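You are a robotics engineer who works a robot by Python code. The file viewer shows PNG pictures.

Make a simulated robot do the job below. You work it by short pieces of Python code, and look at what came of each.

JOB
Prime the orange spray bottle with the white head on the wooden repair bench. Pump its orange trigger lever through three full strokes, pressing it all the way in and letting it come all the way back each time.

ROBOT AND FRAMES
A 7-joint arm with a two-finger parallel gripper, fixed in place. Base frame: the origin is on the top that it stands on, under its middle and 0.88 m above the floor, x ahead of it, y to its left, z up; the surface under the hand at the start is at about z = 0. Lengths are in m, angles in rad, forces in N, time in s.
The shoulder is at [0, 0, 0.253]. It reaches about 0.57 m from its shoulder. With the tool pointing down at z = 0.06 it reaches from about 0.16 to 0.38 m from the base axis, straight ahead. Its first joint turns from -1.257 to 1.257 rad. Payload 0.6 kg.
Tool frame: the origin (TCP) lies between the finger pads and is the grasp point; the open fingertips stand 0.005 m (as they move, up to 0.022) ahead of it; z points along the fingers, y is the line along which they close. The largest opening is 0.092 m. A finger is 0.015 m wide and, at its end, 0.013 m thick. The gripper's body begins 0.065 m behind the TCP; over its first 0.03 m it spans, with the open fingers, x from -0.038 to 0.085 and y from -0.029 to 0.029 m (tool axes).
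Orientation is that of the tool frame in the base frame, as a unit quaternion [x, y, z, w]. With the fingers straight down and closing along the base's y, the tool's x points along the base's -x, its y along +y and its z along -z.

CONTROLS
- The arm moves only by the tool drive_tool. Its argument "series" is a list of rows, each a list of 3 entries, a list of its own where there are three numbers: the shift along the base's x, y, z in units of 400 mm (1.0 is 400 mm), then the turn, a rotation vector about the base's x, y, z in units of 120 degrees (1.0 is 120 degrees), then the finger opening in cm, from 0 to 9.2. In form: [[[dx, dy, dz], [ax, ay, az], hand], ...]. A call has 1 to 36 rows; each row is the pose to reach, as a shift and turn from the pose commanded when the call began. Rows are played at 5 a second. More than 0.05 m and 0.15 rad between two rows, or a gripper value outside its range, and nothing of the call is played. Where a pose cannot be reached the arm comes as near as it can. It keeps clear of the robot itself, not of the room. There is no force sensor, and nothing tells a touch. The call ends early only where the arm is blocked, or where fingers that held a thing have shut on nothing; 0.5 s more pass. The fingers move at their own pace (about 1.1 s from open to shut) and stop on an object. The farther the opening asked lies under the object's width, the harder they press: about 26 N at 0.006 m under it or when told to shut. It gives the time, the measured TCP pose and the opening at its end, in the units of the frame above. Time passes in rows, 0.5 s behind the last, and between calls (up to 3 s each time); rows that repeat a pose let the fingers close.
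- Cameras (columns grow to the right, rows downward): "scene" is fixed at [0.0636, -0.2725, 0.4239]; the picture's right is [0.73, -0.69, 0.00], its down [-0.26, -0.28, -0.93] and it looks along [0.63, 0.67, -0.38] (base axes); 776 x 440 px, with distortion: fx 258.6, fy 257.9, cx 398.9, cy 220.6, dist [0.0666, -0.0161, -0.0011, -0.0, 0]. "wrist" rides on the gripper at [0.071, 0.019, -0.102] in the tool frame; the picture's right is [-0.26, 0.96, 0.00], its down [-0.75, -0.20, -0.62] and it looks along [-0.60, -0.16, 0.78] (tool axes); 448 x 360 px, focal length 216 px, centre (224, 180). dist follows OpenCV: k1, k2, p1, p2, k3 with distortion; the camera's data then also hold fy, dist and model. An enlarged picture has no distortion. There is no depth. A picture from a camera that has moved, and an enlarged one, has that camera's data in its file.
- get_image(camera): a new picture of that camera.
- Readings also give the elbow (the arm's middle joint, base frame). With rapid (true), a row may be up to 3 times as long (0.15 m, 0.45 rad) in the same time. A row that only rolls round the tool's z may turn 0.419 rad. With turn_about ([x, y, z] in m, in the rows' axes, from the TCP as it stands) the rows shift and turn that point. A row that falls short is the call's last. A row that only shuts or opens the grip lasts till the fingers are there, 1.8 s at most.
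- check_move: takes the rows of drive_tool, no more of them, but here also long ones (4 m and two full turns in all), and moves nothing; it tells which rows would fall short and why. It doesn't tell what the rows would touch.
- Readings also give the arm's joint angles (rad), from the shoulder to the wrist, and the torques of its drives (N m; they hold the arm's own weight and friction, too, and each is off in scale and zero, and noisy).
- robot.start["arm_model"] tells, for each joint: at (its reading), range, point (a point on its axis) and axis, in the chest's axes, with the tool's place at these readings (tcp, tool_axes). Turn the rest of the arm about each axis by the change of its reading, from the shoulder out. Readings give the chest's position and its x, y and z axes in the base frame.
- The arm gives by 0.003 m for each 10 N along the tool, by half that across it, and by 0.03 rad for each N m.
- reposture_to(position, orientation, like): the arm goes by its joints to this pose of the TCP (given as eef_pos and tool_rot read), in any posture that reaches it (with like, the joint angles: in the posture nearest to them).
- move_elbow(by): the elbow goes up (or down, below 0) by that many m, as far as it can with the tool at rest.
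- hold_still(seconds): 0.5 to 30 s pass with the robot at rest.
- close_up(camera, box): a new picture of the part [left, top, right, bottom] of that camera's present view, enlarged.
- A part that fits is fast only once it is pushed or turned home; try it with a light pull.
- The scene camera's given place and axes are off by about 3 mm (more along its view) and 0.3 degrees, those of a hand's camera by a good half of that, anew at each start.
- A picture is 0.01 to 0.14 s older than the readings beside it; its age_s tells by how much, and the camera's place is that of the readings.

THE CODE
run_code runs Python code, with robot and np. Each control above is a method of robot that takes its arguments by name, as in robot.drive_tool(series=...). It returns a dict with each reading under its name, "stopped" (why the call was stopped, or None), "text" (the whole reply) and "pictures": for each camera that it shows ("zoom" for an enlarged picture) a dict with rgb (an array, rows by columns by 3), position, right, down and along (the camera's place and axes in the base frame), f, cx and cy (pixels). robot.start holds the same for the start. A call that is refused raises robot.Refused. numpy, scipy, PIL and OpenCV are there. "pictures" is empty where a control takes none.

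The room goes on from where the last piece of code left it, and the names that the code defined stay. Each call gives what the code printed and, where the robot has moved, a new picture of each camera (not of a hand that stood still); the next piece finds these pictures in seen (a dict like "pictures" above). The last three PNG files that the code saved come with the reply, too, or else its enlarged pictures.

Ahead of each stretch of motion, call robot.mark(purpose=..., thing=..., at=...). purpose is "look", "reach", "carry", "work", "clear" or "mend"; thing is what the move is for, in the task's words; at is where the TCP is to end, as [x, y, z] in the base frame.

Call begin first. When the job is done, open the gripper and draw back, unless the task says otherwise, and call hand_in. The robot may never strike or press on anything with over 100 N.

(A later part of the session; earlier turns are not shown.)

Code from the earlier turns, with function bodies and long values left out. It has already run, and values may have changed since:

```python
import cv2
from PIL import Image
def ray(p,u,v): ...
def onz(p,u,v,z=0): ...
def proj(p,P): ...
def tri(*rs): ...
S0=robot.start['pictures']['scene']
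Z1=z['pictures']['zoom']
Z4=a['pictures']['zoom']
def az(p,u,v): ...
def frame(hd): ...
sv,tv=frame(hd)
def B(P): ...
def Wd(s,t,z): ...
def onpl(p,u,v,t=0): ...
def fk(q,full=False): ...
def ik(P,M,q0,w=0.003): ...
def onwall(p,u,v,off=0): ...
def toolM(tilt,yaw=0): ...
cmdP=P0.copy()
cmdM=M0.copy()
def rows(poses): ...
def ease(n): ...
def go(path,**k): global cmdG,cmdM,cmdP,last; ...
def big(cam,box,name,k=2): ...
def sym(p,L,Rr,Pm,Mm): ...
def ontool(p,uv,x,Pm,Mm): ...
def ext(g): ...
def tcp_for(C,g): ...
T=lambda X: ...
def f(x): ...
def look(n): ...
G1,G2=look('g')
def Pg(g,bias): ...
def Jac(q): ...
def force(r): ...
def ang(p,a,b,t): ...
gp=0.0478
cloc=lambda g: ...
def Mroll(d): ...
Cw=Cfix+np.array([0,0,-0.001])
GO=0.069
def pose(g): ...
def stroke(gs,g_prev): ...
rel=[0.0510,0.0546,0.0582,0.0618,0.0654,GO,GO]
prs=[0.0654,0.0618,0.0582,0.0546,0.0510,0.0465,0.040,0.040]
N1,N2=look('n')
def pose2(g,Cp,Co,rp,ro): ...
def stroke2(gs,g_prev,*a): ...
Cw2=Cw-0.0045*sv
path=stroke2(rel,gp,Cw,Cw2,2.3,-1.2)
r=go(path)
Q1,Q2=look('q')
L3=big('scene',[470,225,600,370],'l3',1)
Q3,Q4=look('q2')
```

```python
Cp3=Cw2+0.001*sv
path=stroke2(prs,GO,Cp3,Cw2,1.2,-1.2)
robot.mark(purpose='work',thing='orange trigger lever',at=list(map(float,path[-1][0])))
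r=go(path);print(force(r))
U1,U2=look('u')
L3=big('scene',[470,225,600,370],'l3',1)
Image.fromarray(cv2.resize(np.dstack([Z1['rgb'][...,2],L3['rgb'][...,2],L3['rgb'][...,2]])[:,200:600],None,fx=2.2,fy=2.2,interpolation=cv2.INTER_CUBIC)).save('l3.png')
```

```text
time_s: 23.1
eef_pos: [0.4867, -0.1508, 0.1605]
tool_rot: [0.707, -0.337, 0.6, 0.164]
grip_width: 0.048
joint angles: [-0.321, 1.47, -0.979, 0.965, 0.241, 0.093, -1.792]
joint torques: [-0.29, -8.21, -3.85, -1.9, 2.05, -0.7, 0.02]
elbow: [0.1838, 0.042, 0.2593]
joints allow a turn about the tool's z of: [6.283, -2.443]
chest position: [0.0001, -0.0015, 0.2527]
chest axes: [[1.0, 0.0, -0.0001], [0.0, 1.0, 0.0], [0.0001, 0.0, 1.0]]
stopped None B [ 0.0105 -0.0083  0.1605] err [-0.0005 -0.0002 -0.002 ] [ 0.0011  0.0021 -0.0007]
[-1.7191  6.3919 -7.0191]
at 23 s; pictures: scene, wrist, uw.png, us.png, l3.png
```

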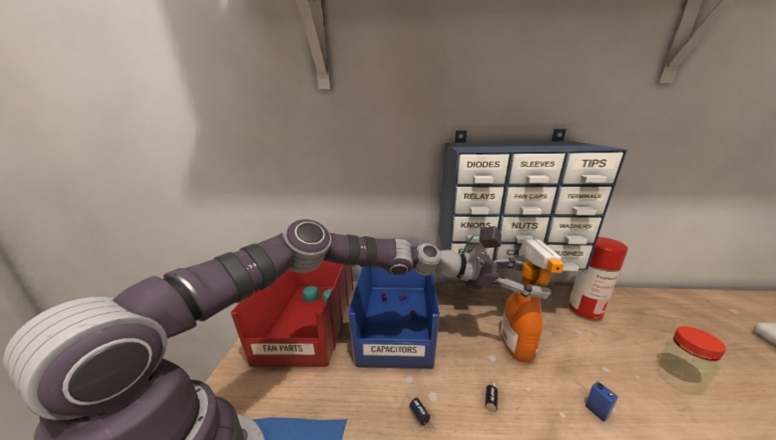

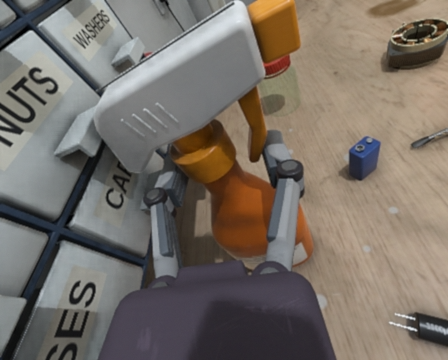

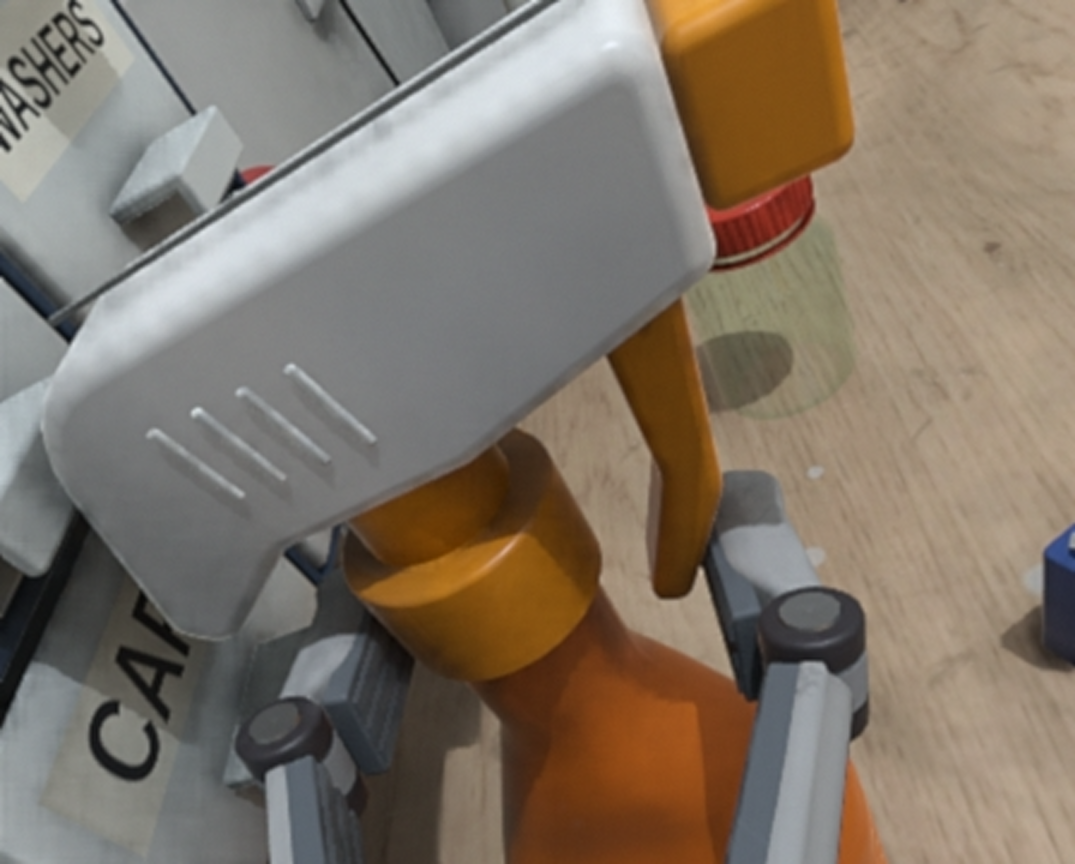

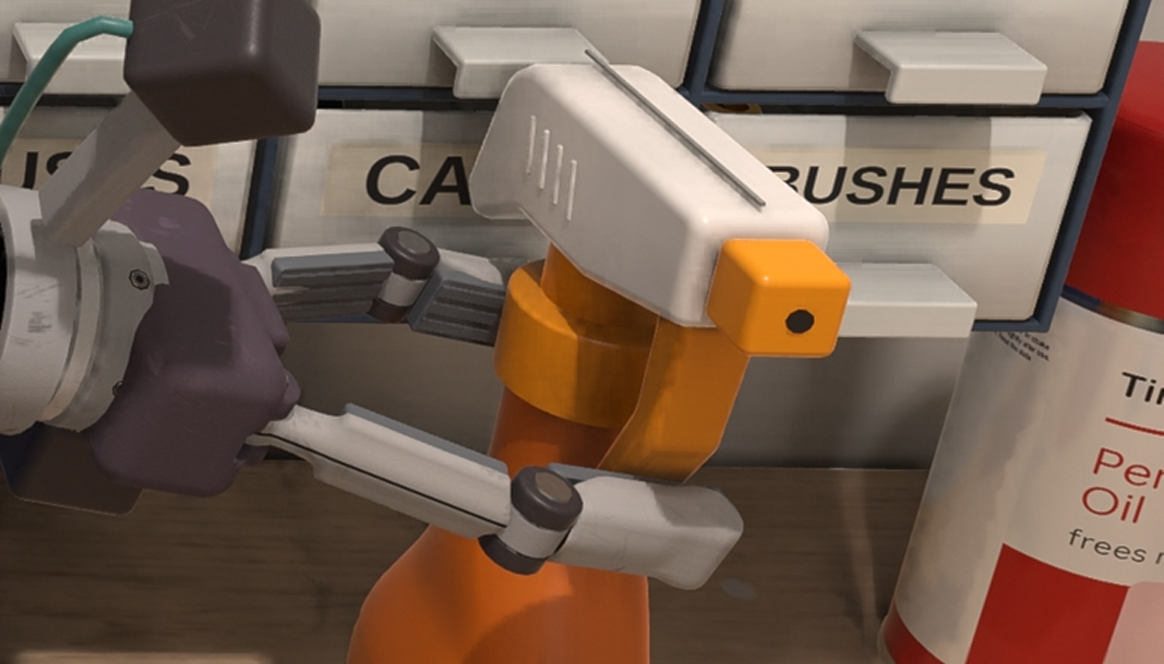

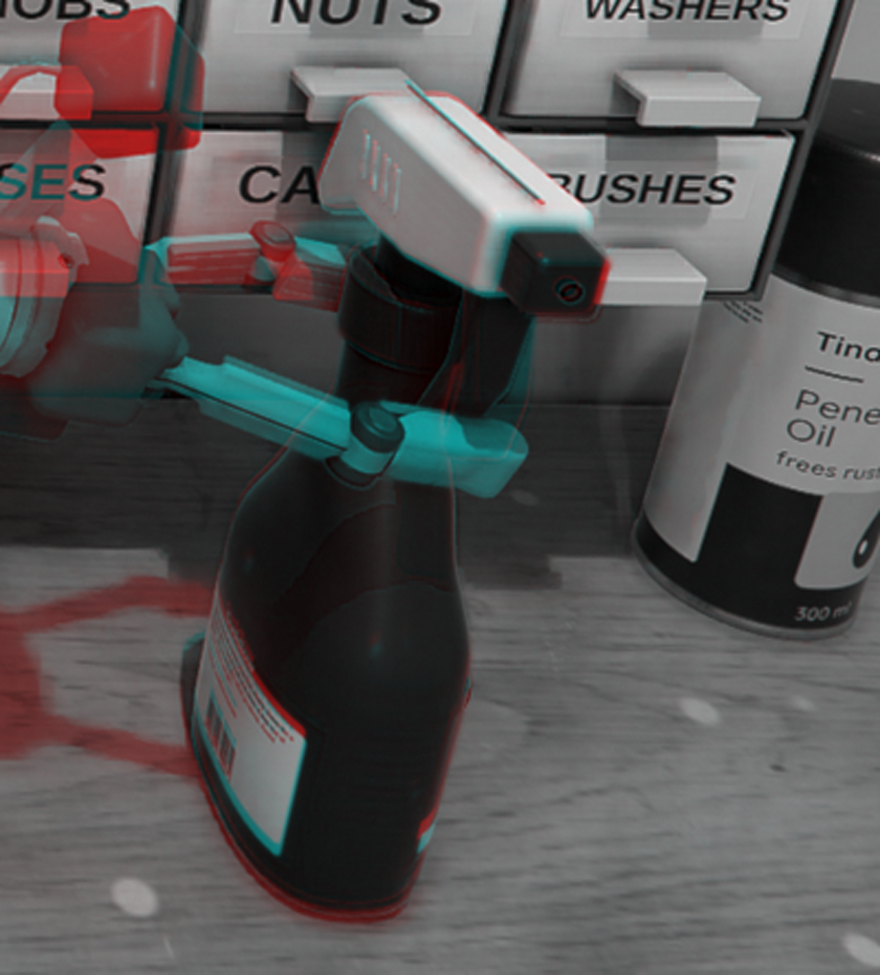

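```python
print('head edge',ang(U1,(468,459),(708,274),-0.012)[0],'upper',ang(U1,(608,357),(663,480),-0.008)[0],'lower',ang(U1,(663,480),(656,590),-0.008)[0])
path=stroke2(rel,gp,Cp3,Cw2+0.0005*sv,1.2,-0.3)
robot.mark(purpose='work',thing='orange trigger lever',at=list(map(float,path[-1][0])))
r=go(path);print(force(r))
V1,V2=look('v')
V3=big('wrist',[110,130,200,220],'v3',2)
```

```text
head edge 15.3 upper -90.4 lower -111.8
time_s: 24.7
eef_pos: [0.4841, -0.161, 0.1596]
tool_rot: [0.71, -0.33, 0.598, 0.174]
grip_width: 0.0684
joint angles: [-0.305, 1.473, -0.991, 0.977, 0.229, 0.072, -1.808]
joint torques: [0.22, -5.41, -2.61, -1.52, 0.97, -0.3, -0.06]
elbow: [0.1886, 0.0372, 0.259]
joints allow a turn about the tool's z of: [6.283, -2.443]
chest position: [0.0001, -0.0015, 0.2527]
chest axes: [[1.0, 0.0, 0.0], [0.0, 1.0, 0.0], [0.0, 0.0, 1.0]]
stopped None B [ 0.0197 -0.0032  0.1596] err [-0.0011 -0.0012 -0.0009] [ 0.     -0.0003 -0.0015]
[-0.1244  0.4222 -0.1586]
at 25 s; pictures: scene, wrist, vw.png, vs.png, v3.png
```

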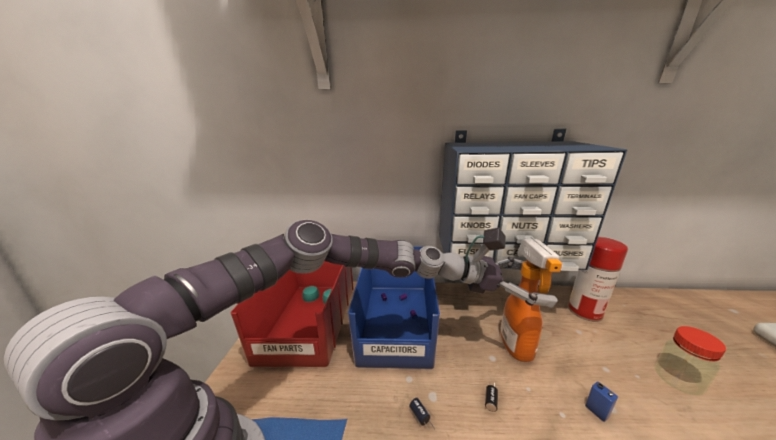

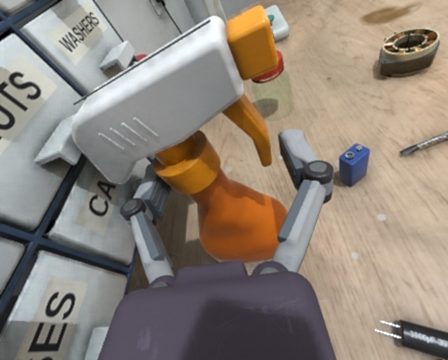

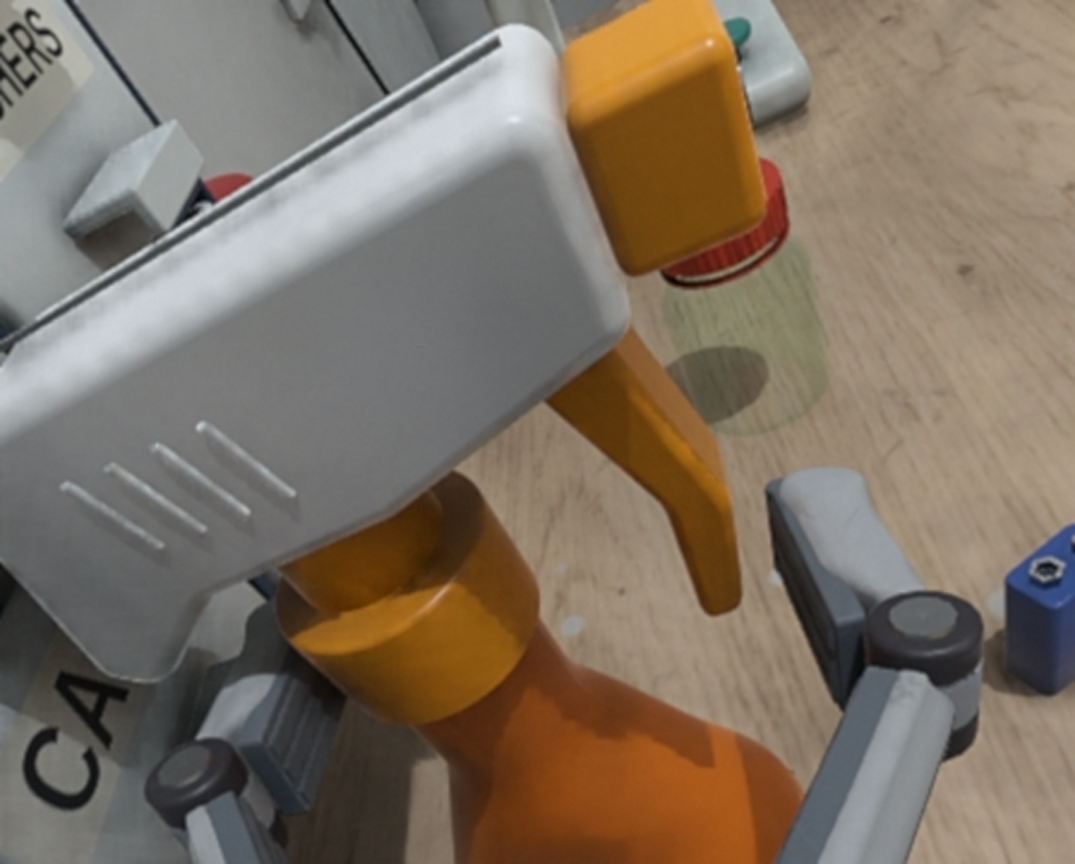

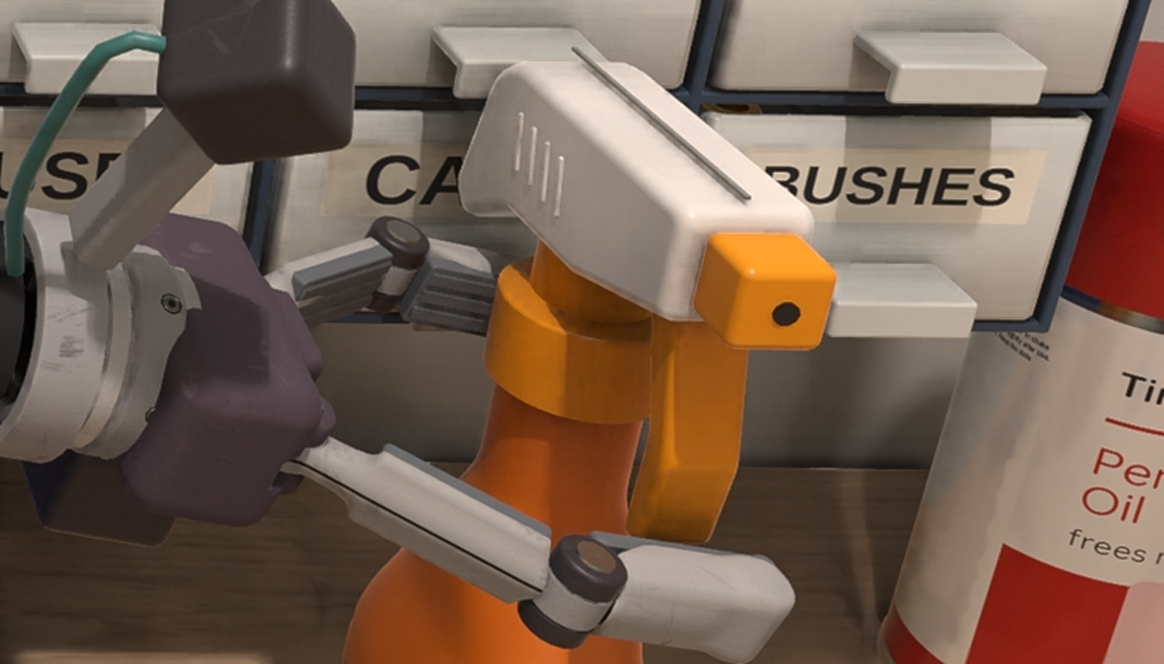

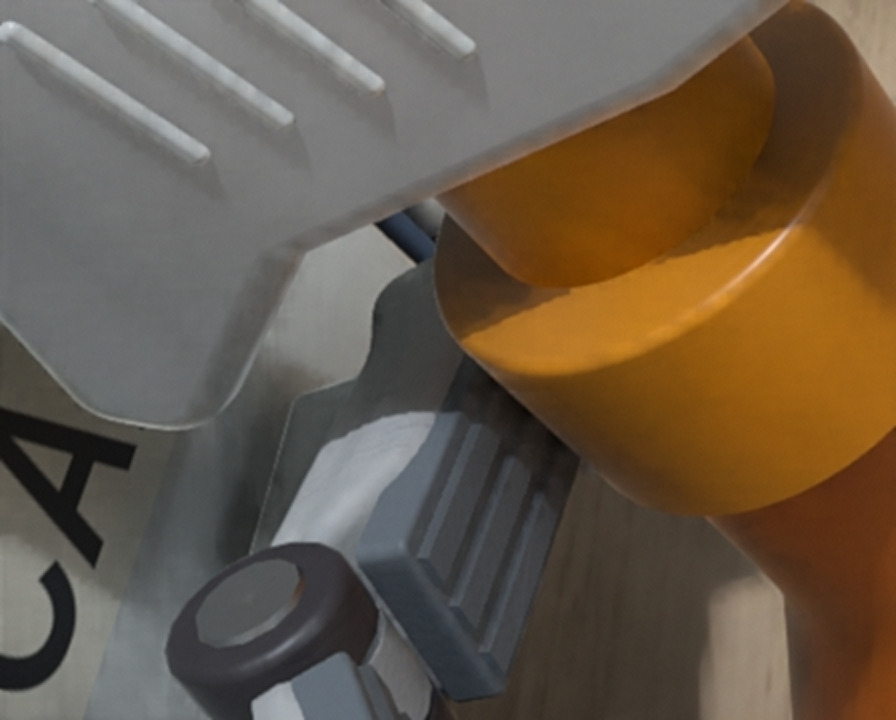

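```python
print('head edge',ang(V1,(388,516),(623,337),-0.0135)[0],'upper',ang(V1,(547,402),(664,506),-0.0095)[0],'lower',ang(V1,(664,506),(703,610),-0.0095)[0])
V4=big('wrist',[90,10,350,230],'v4',2.4)
Image.fromarray(np.dstack([V1['rgb'][...,2],V4['rgb'][...,2],V4['rgb'][...,2]])).save('v4.png')
V5=big('scene',[485,290,560,365],'v5',1)
Image.fromarray(np.vstack([Z4['rgb'],V5['rgb']])).save('v5.png')
V6=big('wrist',[20,80,150,210],'v6',2)
Pa=cmdP+cmdM@np.array([0.0005,-0.001,-0.004]);Pb=cmdP+cmdM@np.array([0.001,-0.001,-0.030]);Pe=Wd(0.065,-0.125,0.215)
back=[(Pa,cmdM,GO),(Pa+(Pb-Pa)*0.27,cmdM,GO),(Pa+(Pb-Pa)*0.62,cmdM,GO),(Pb,cmdM,GO)]
Pc=Pb-cmdM[:,2]*0.025
for u,g in zip([0.2,0.38,0.54,0.68,0.8,0.9,0.965,1],[GO,GO,0.073,0.079,0.086,0.092,0.092,0.092]):
    back.append(((1-u)**2*Pb+2*u*(1-u)*Pc+u*u*Pe,cmdM,g))
for P,M,g in back: print(B(P),'rear pad s',round(B(P)[0]-g/2,4))
print(robot.check_move(series=rows(back))['text'])
```

```text
head edge 16.1 upper -70.3 lower -92.1
[ 0.0173 -0.0071  0.162 ] rear pad s -0.0172
[ 0.0175 -0.0139  0.1637] rear pad s -0.017
[ 0.0178 -0.0227  0.1659] rear pad s -0.0167
[ 0.0182 -0.0323  0.1683] rear pad s -0.0163
[ 0.0203 -0.0438  0.172 ] rear pad s -0.0142
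[ 0.0253 -0.0571  0.1777] rear pad s -0.0092
[ 0.0322 -0.0714  0.1847] rear pad s -0.0043
[ 0.0402 -0.0857  0.1924] rear pad s 0.0007
[ 0.0484 -0.0994  0.2   ] rear pad s 0.0054
[ 0.0563 -0.1118  0.2071] rear pad s 0.0103
[ 0.0618 -0.1203  0.2122] rear pad s 0.0158
[ 0.065 -0.125  0.215] rear pad s 0.019
every row is in reach
at 25 s; pictures: scene, wrist, v4.png, v5.png, v6.png
```

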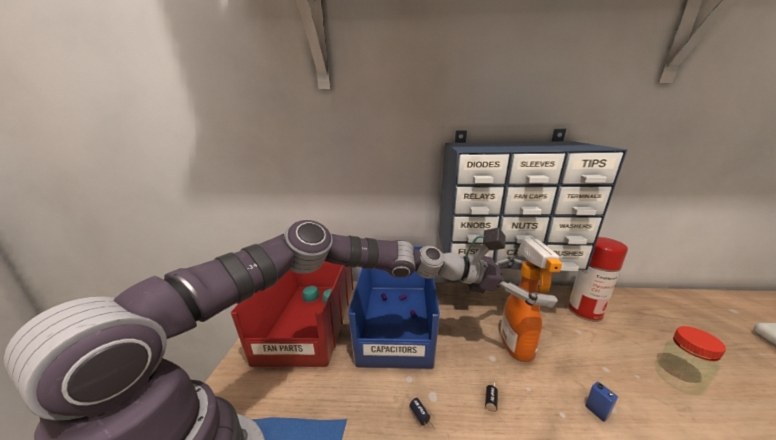

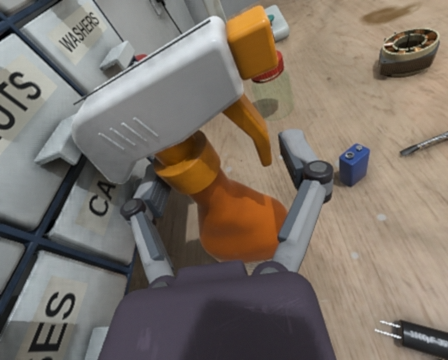

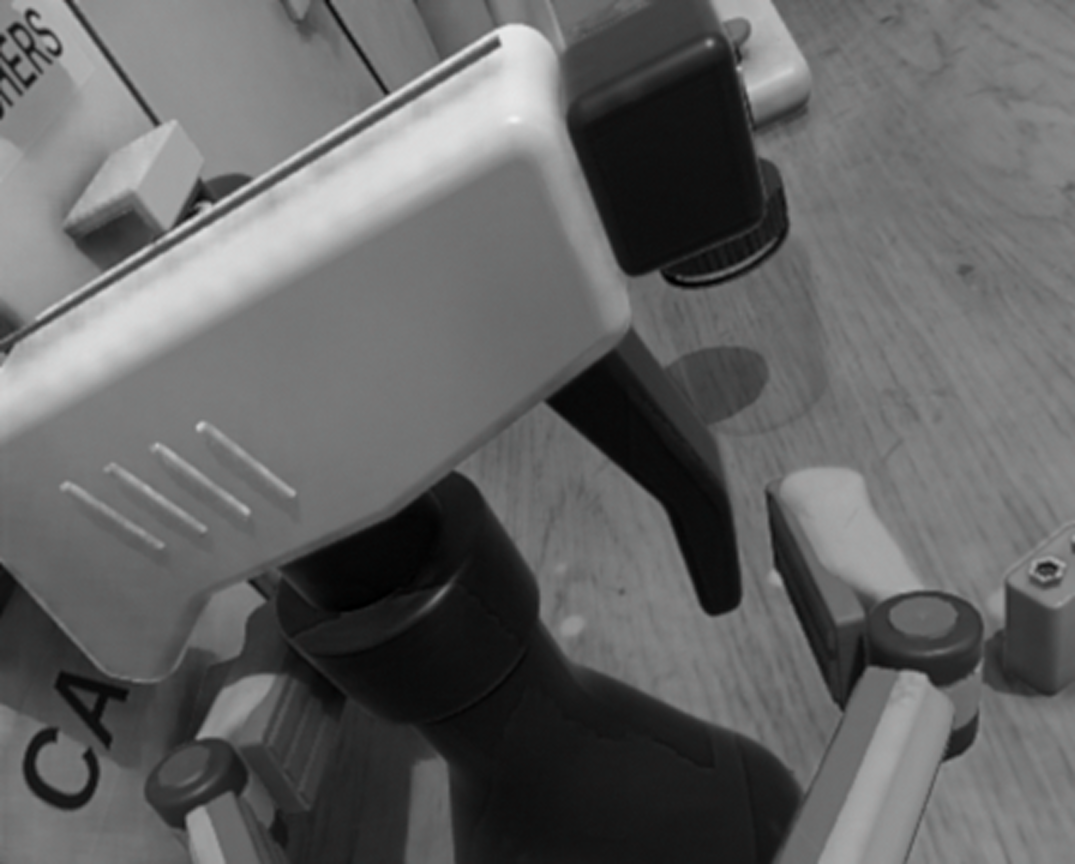

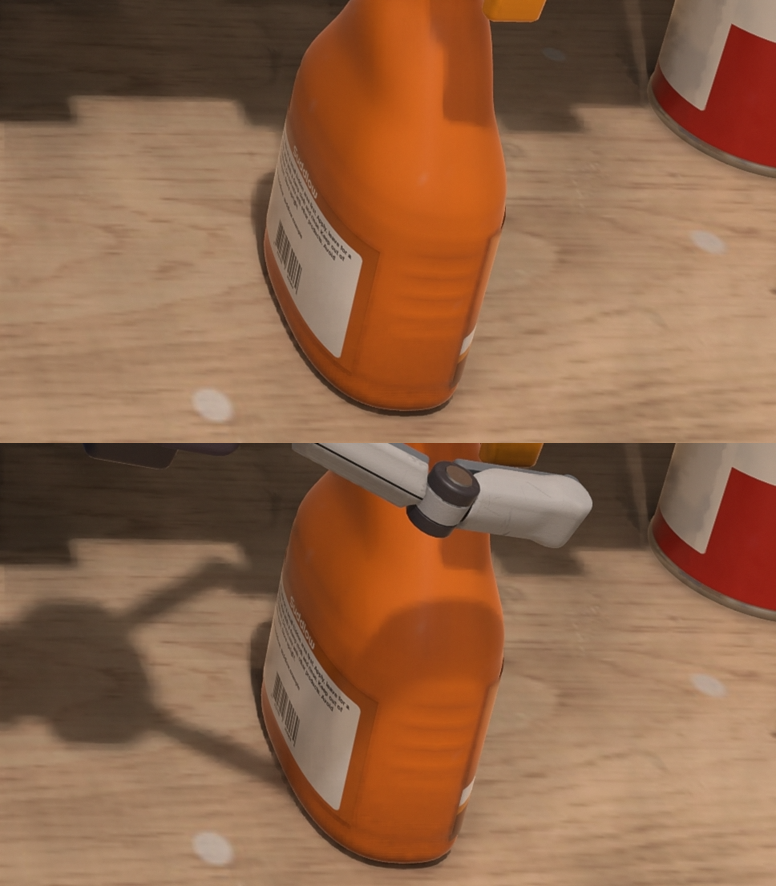

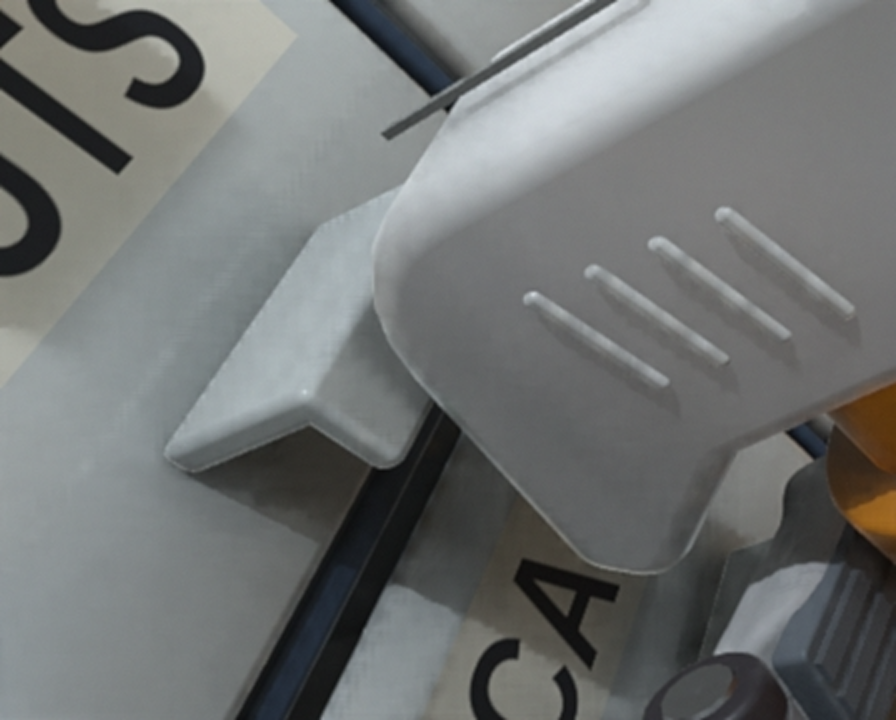

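```python
robot.mark(purpose='clear',thing='spray bottle',at=list(map(float,Pe)))
r=go(back)
X1=big('scene',[470,225,600,370],'x1',1.4)
Sx=robot.get_image(camera='scene')['pictures']['scene']
g0=cv2.cvtColor(S0['rgb'],cv2.COLOR_RGB2GRAY);g1=cv2.cvtColor(Sx['rgb'],cv2.COLOR_RGB2GRAY)
Image.fromarray(cv2.resize(np.dstack([g0,g1,g1])[110:,200:],None,fx=2,fy=2,interpolation=cv2.INTER_CUBIC)).save('xd.png')
```

```text
time_s: 27.6
eef_pos: [0.3646, -0.1111, 0.2125]
tool_rot: [0.709, -0.332, 0.597, 0.173]
grip_width: 0.0923
joint angles: [-0.948, 0.986, -1.1, 2.089, 0.339, -0.286, -1.806]
joint torques: [-0.56, -3.52, -2.95, -0.98, 1.08, -0.17, -0.09]
elbow: [0.1125, 0.1239, 0.3475]
joints allow a turn about the tool's z of: [5.061, -1.396]
chest position: [0.0001, -0.0015, 0.2527]
chest axes: [[1.0, 0.0, 0.0], [0.0, 1.0, 0.0], [0.0, 0.0, 1.0]]
stopped None B [ 0.0647 -0.1247  0.2125] err [ 0.0004 -0.     -0.0025] [ 0.0042 -0.0014 -0.0041]
at 28 s; pictures: scene, wrist, x1.png, xd.png
```

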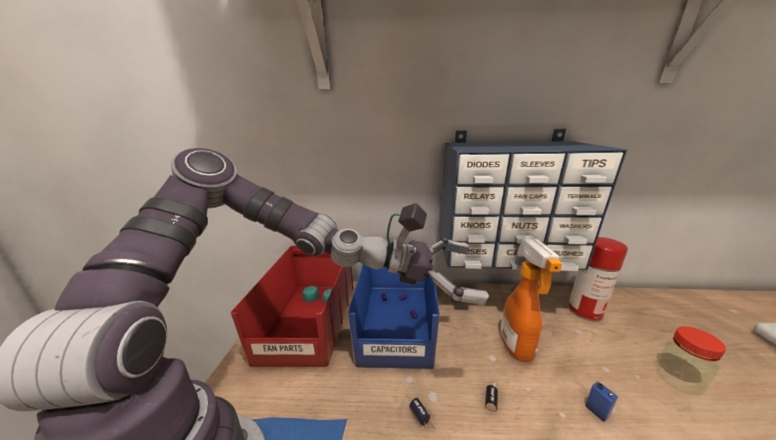

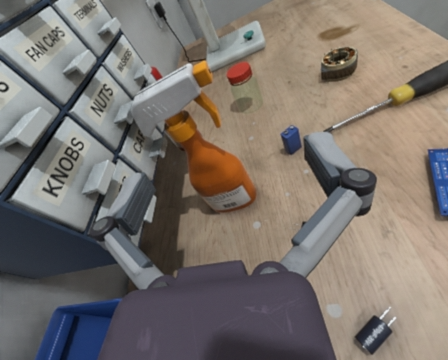

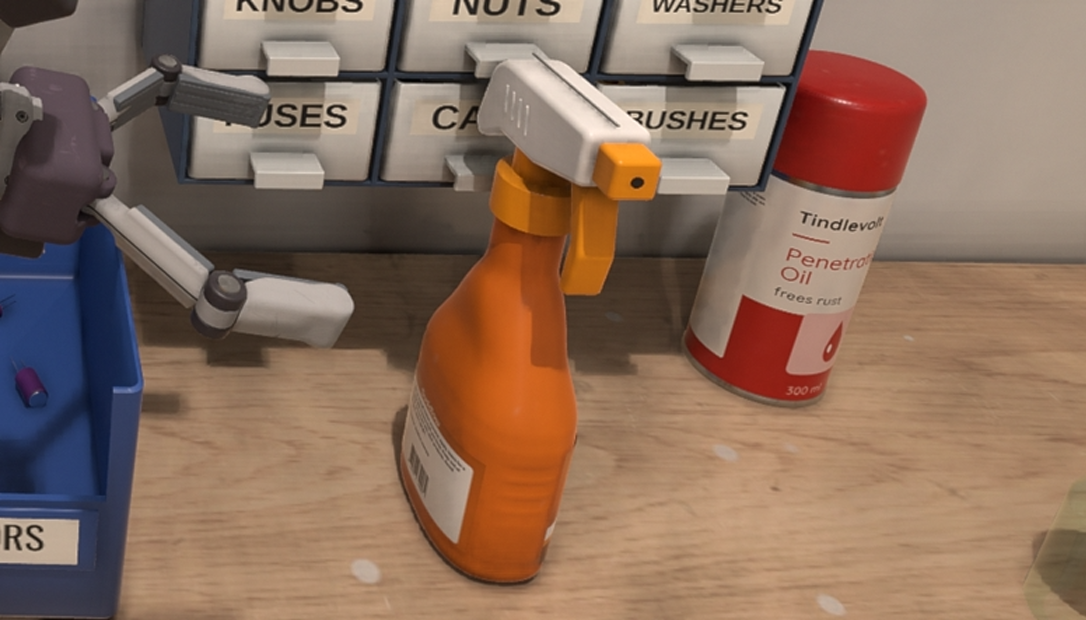

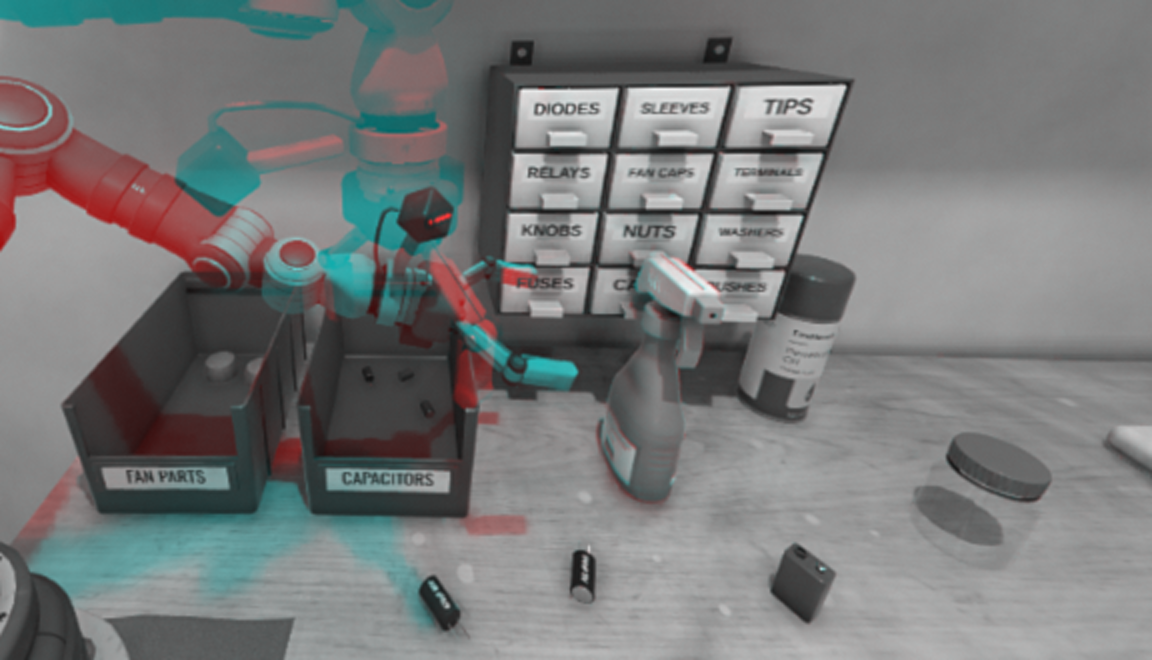

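Request:
hand_in()

```text
Handed in.
```

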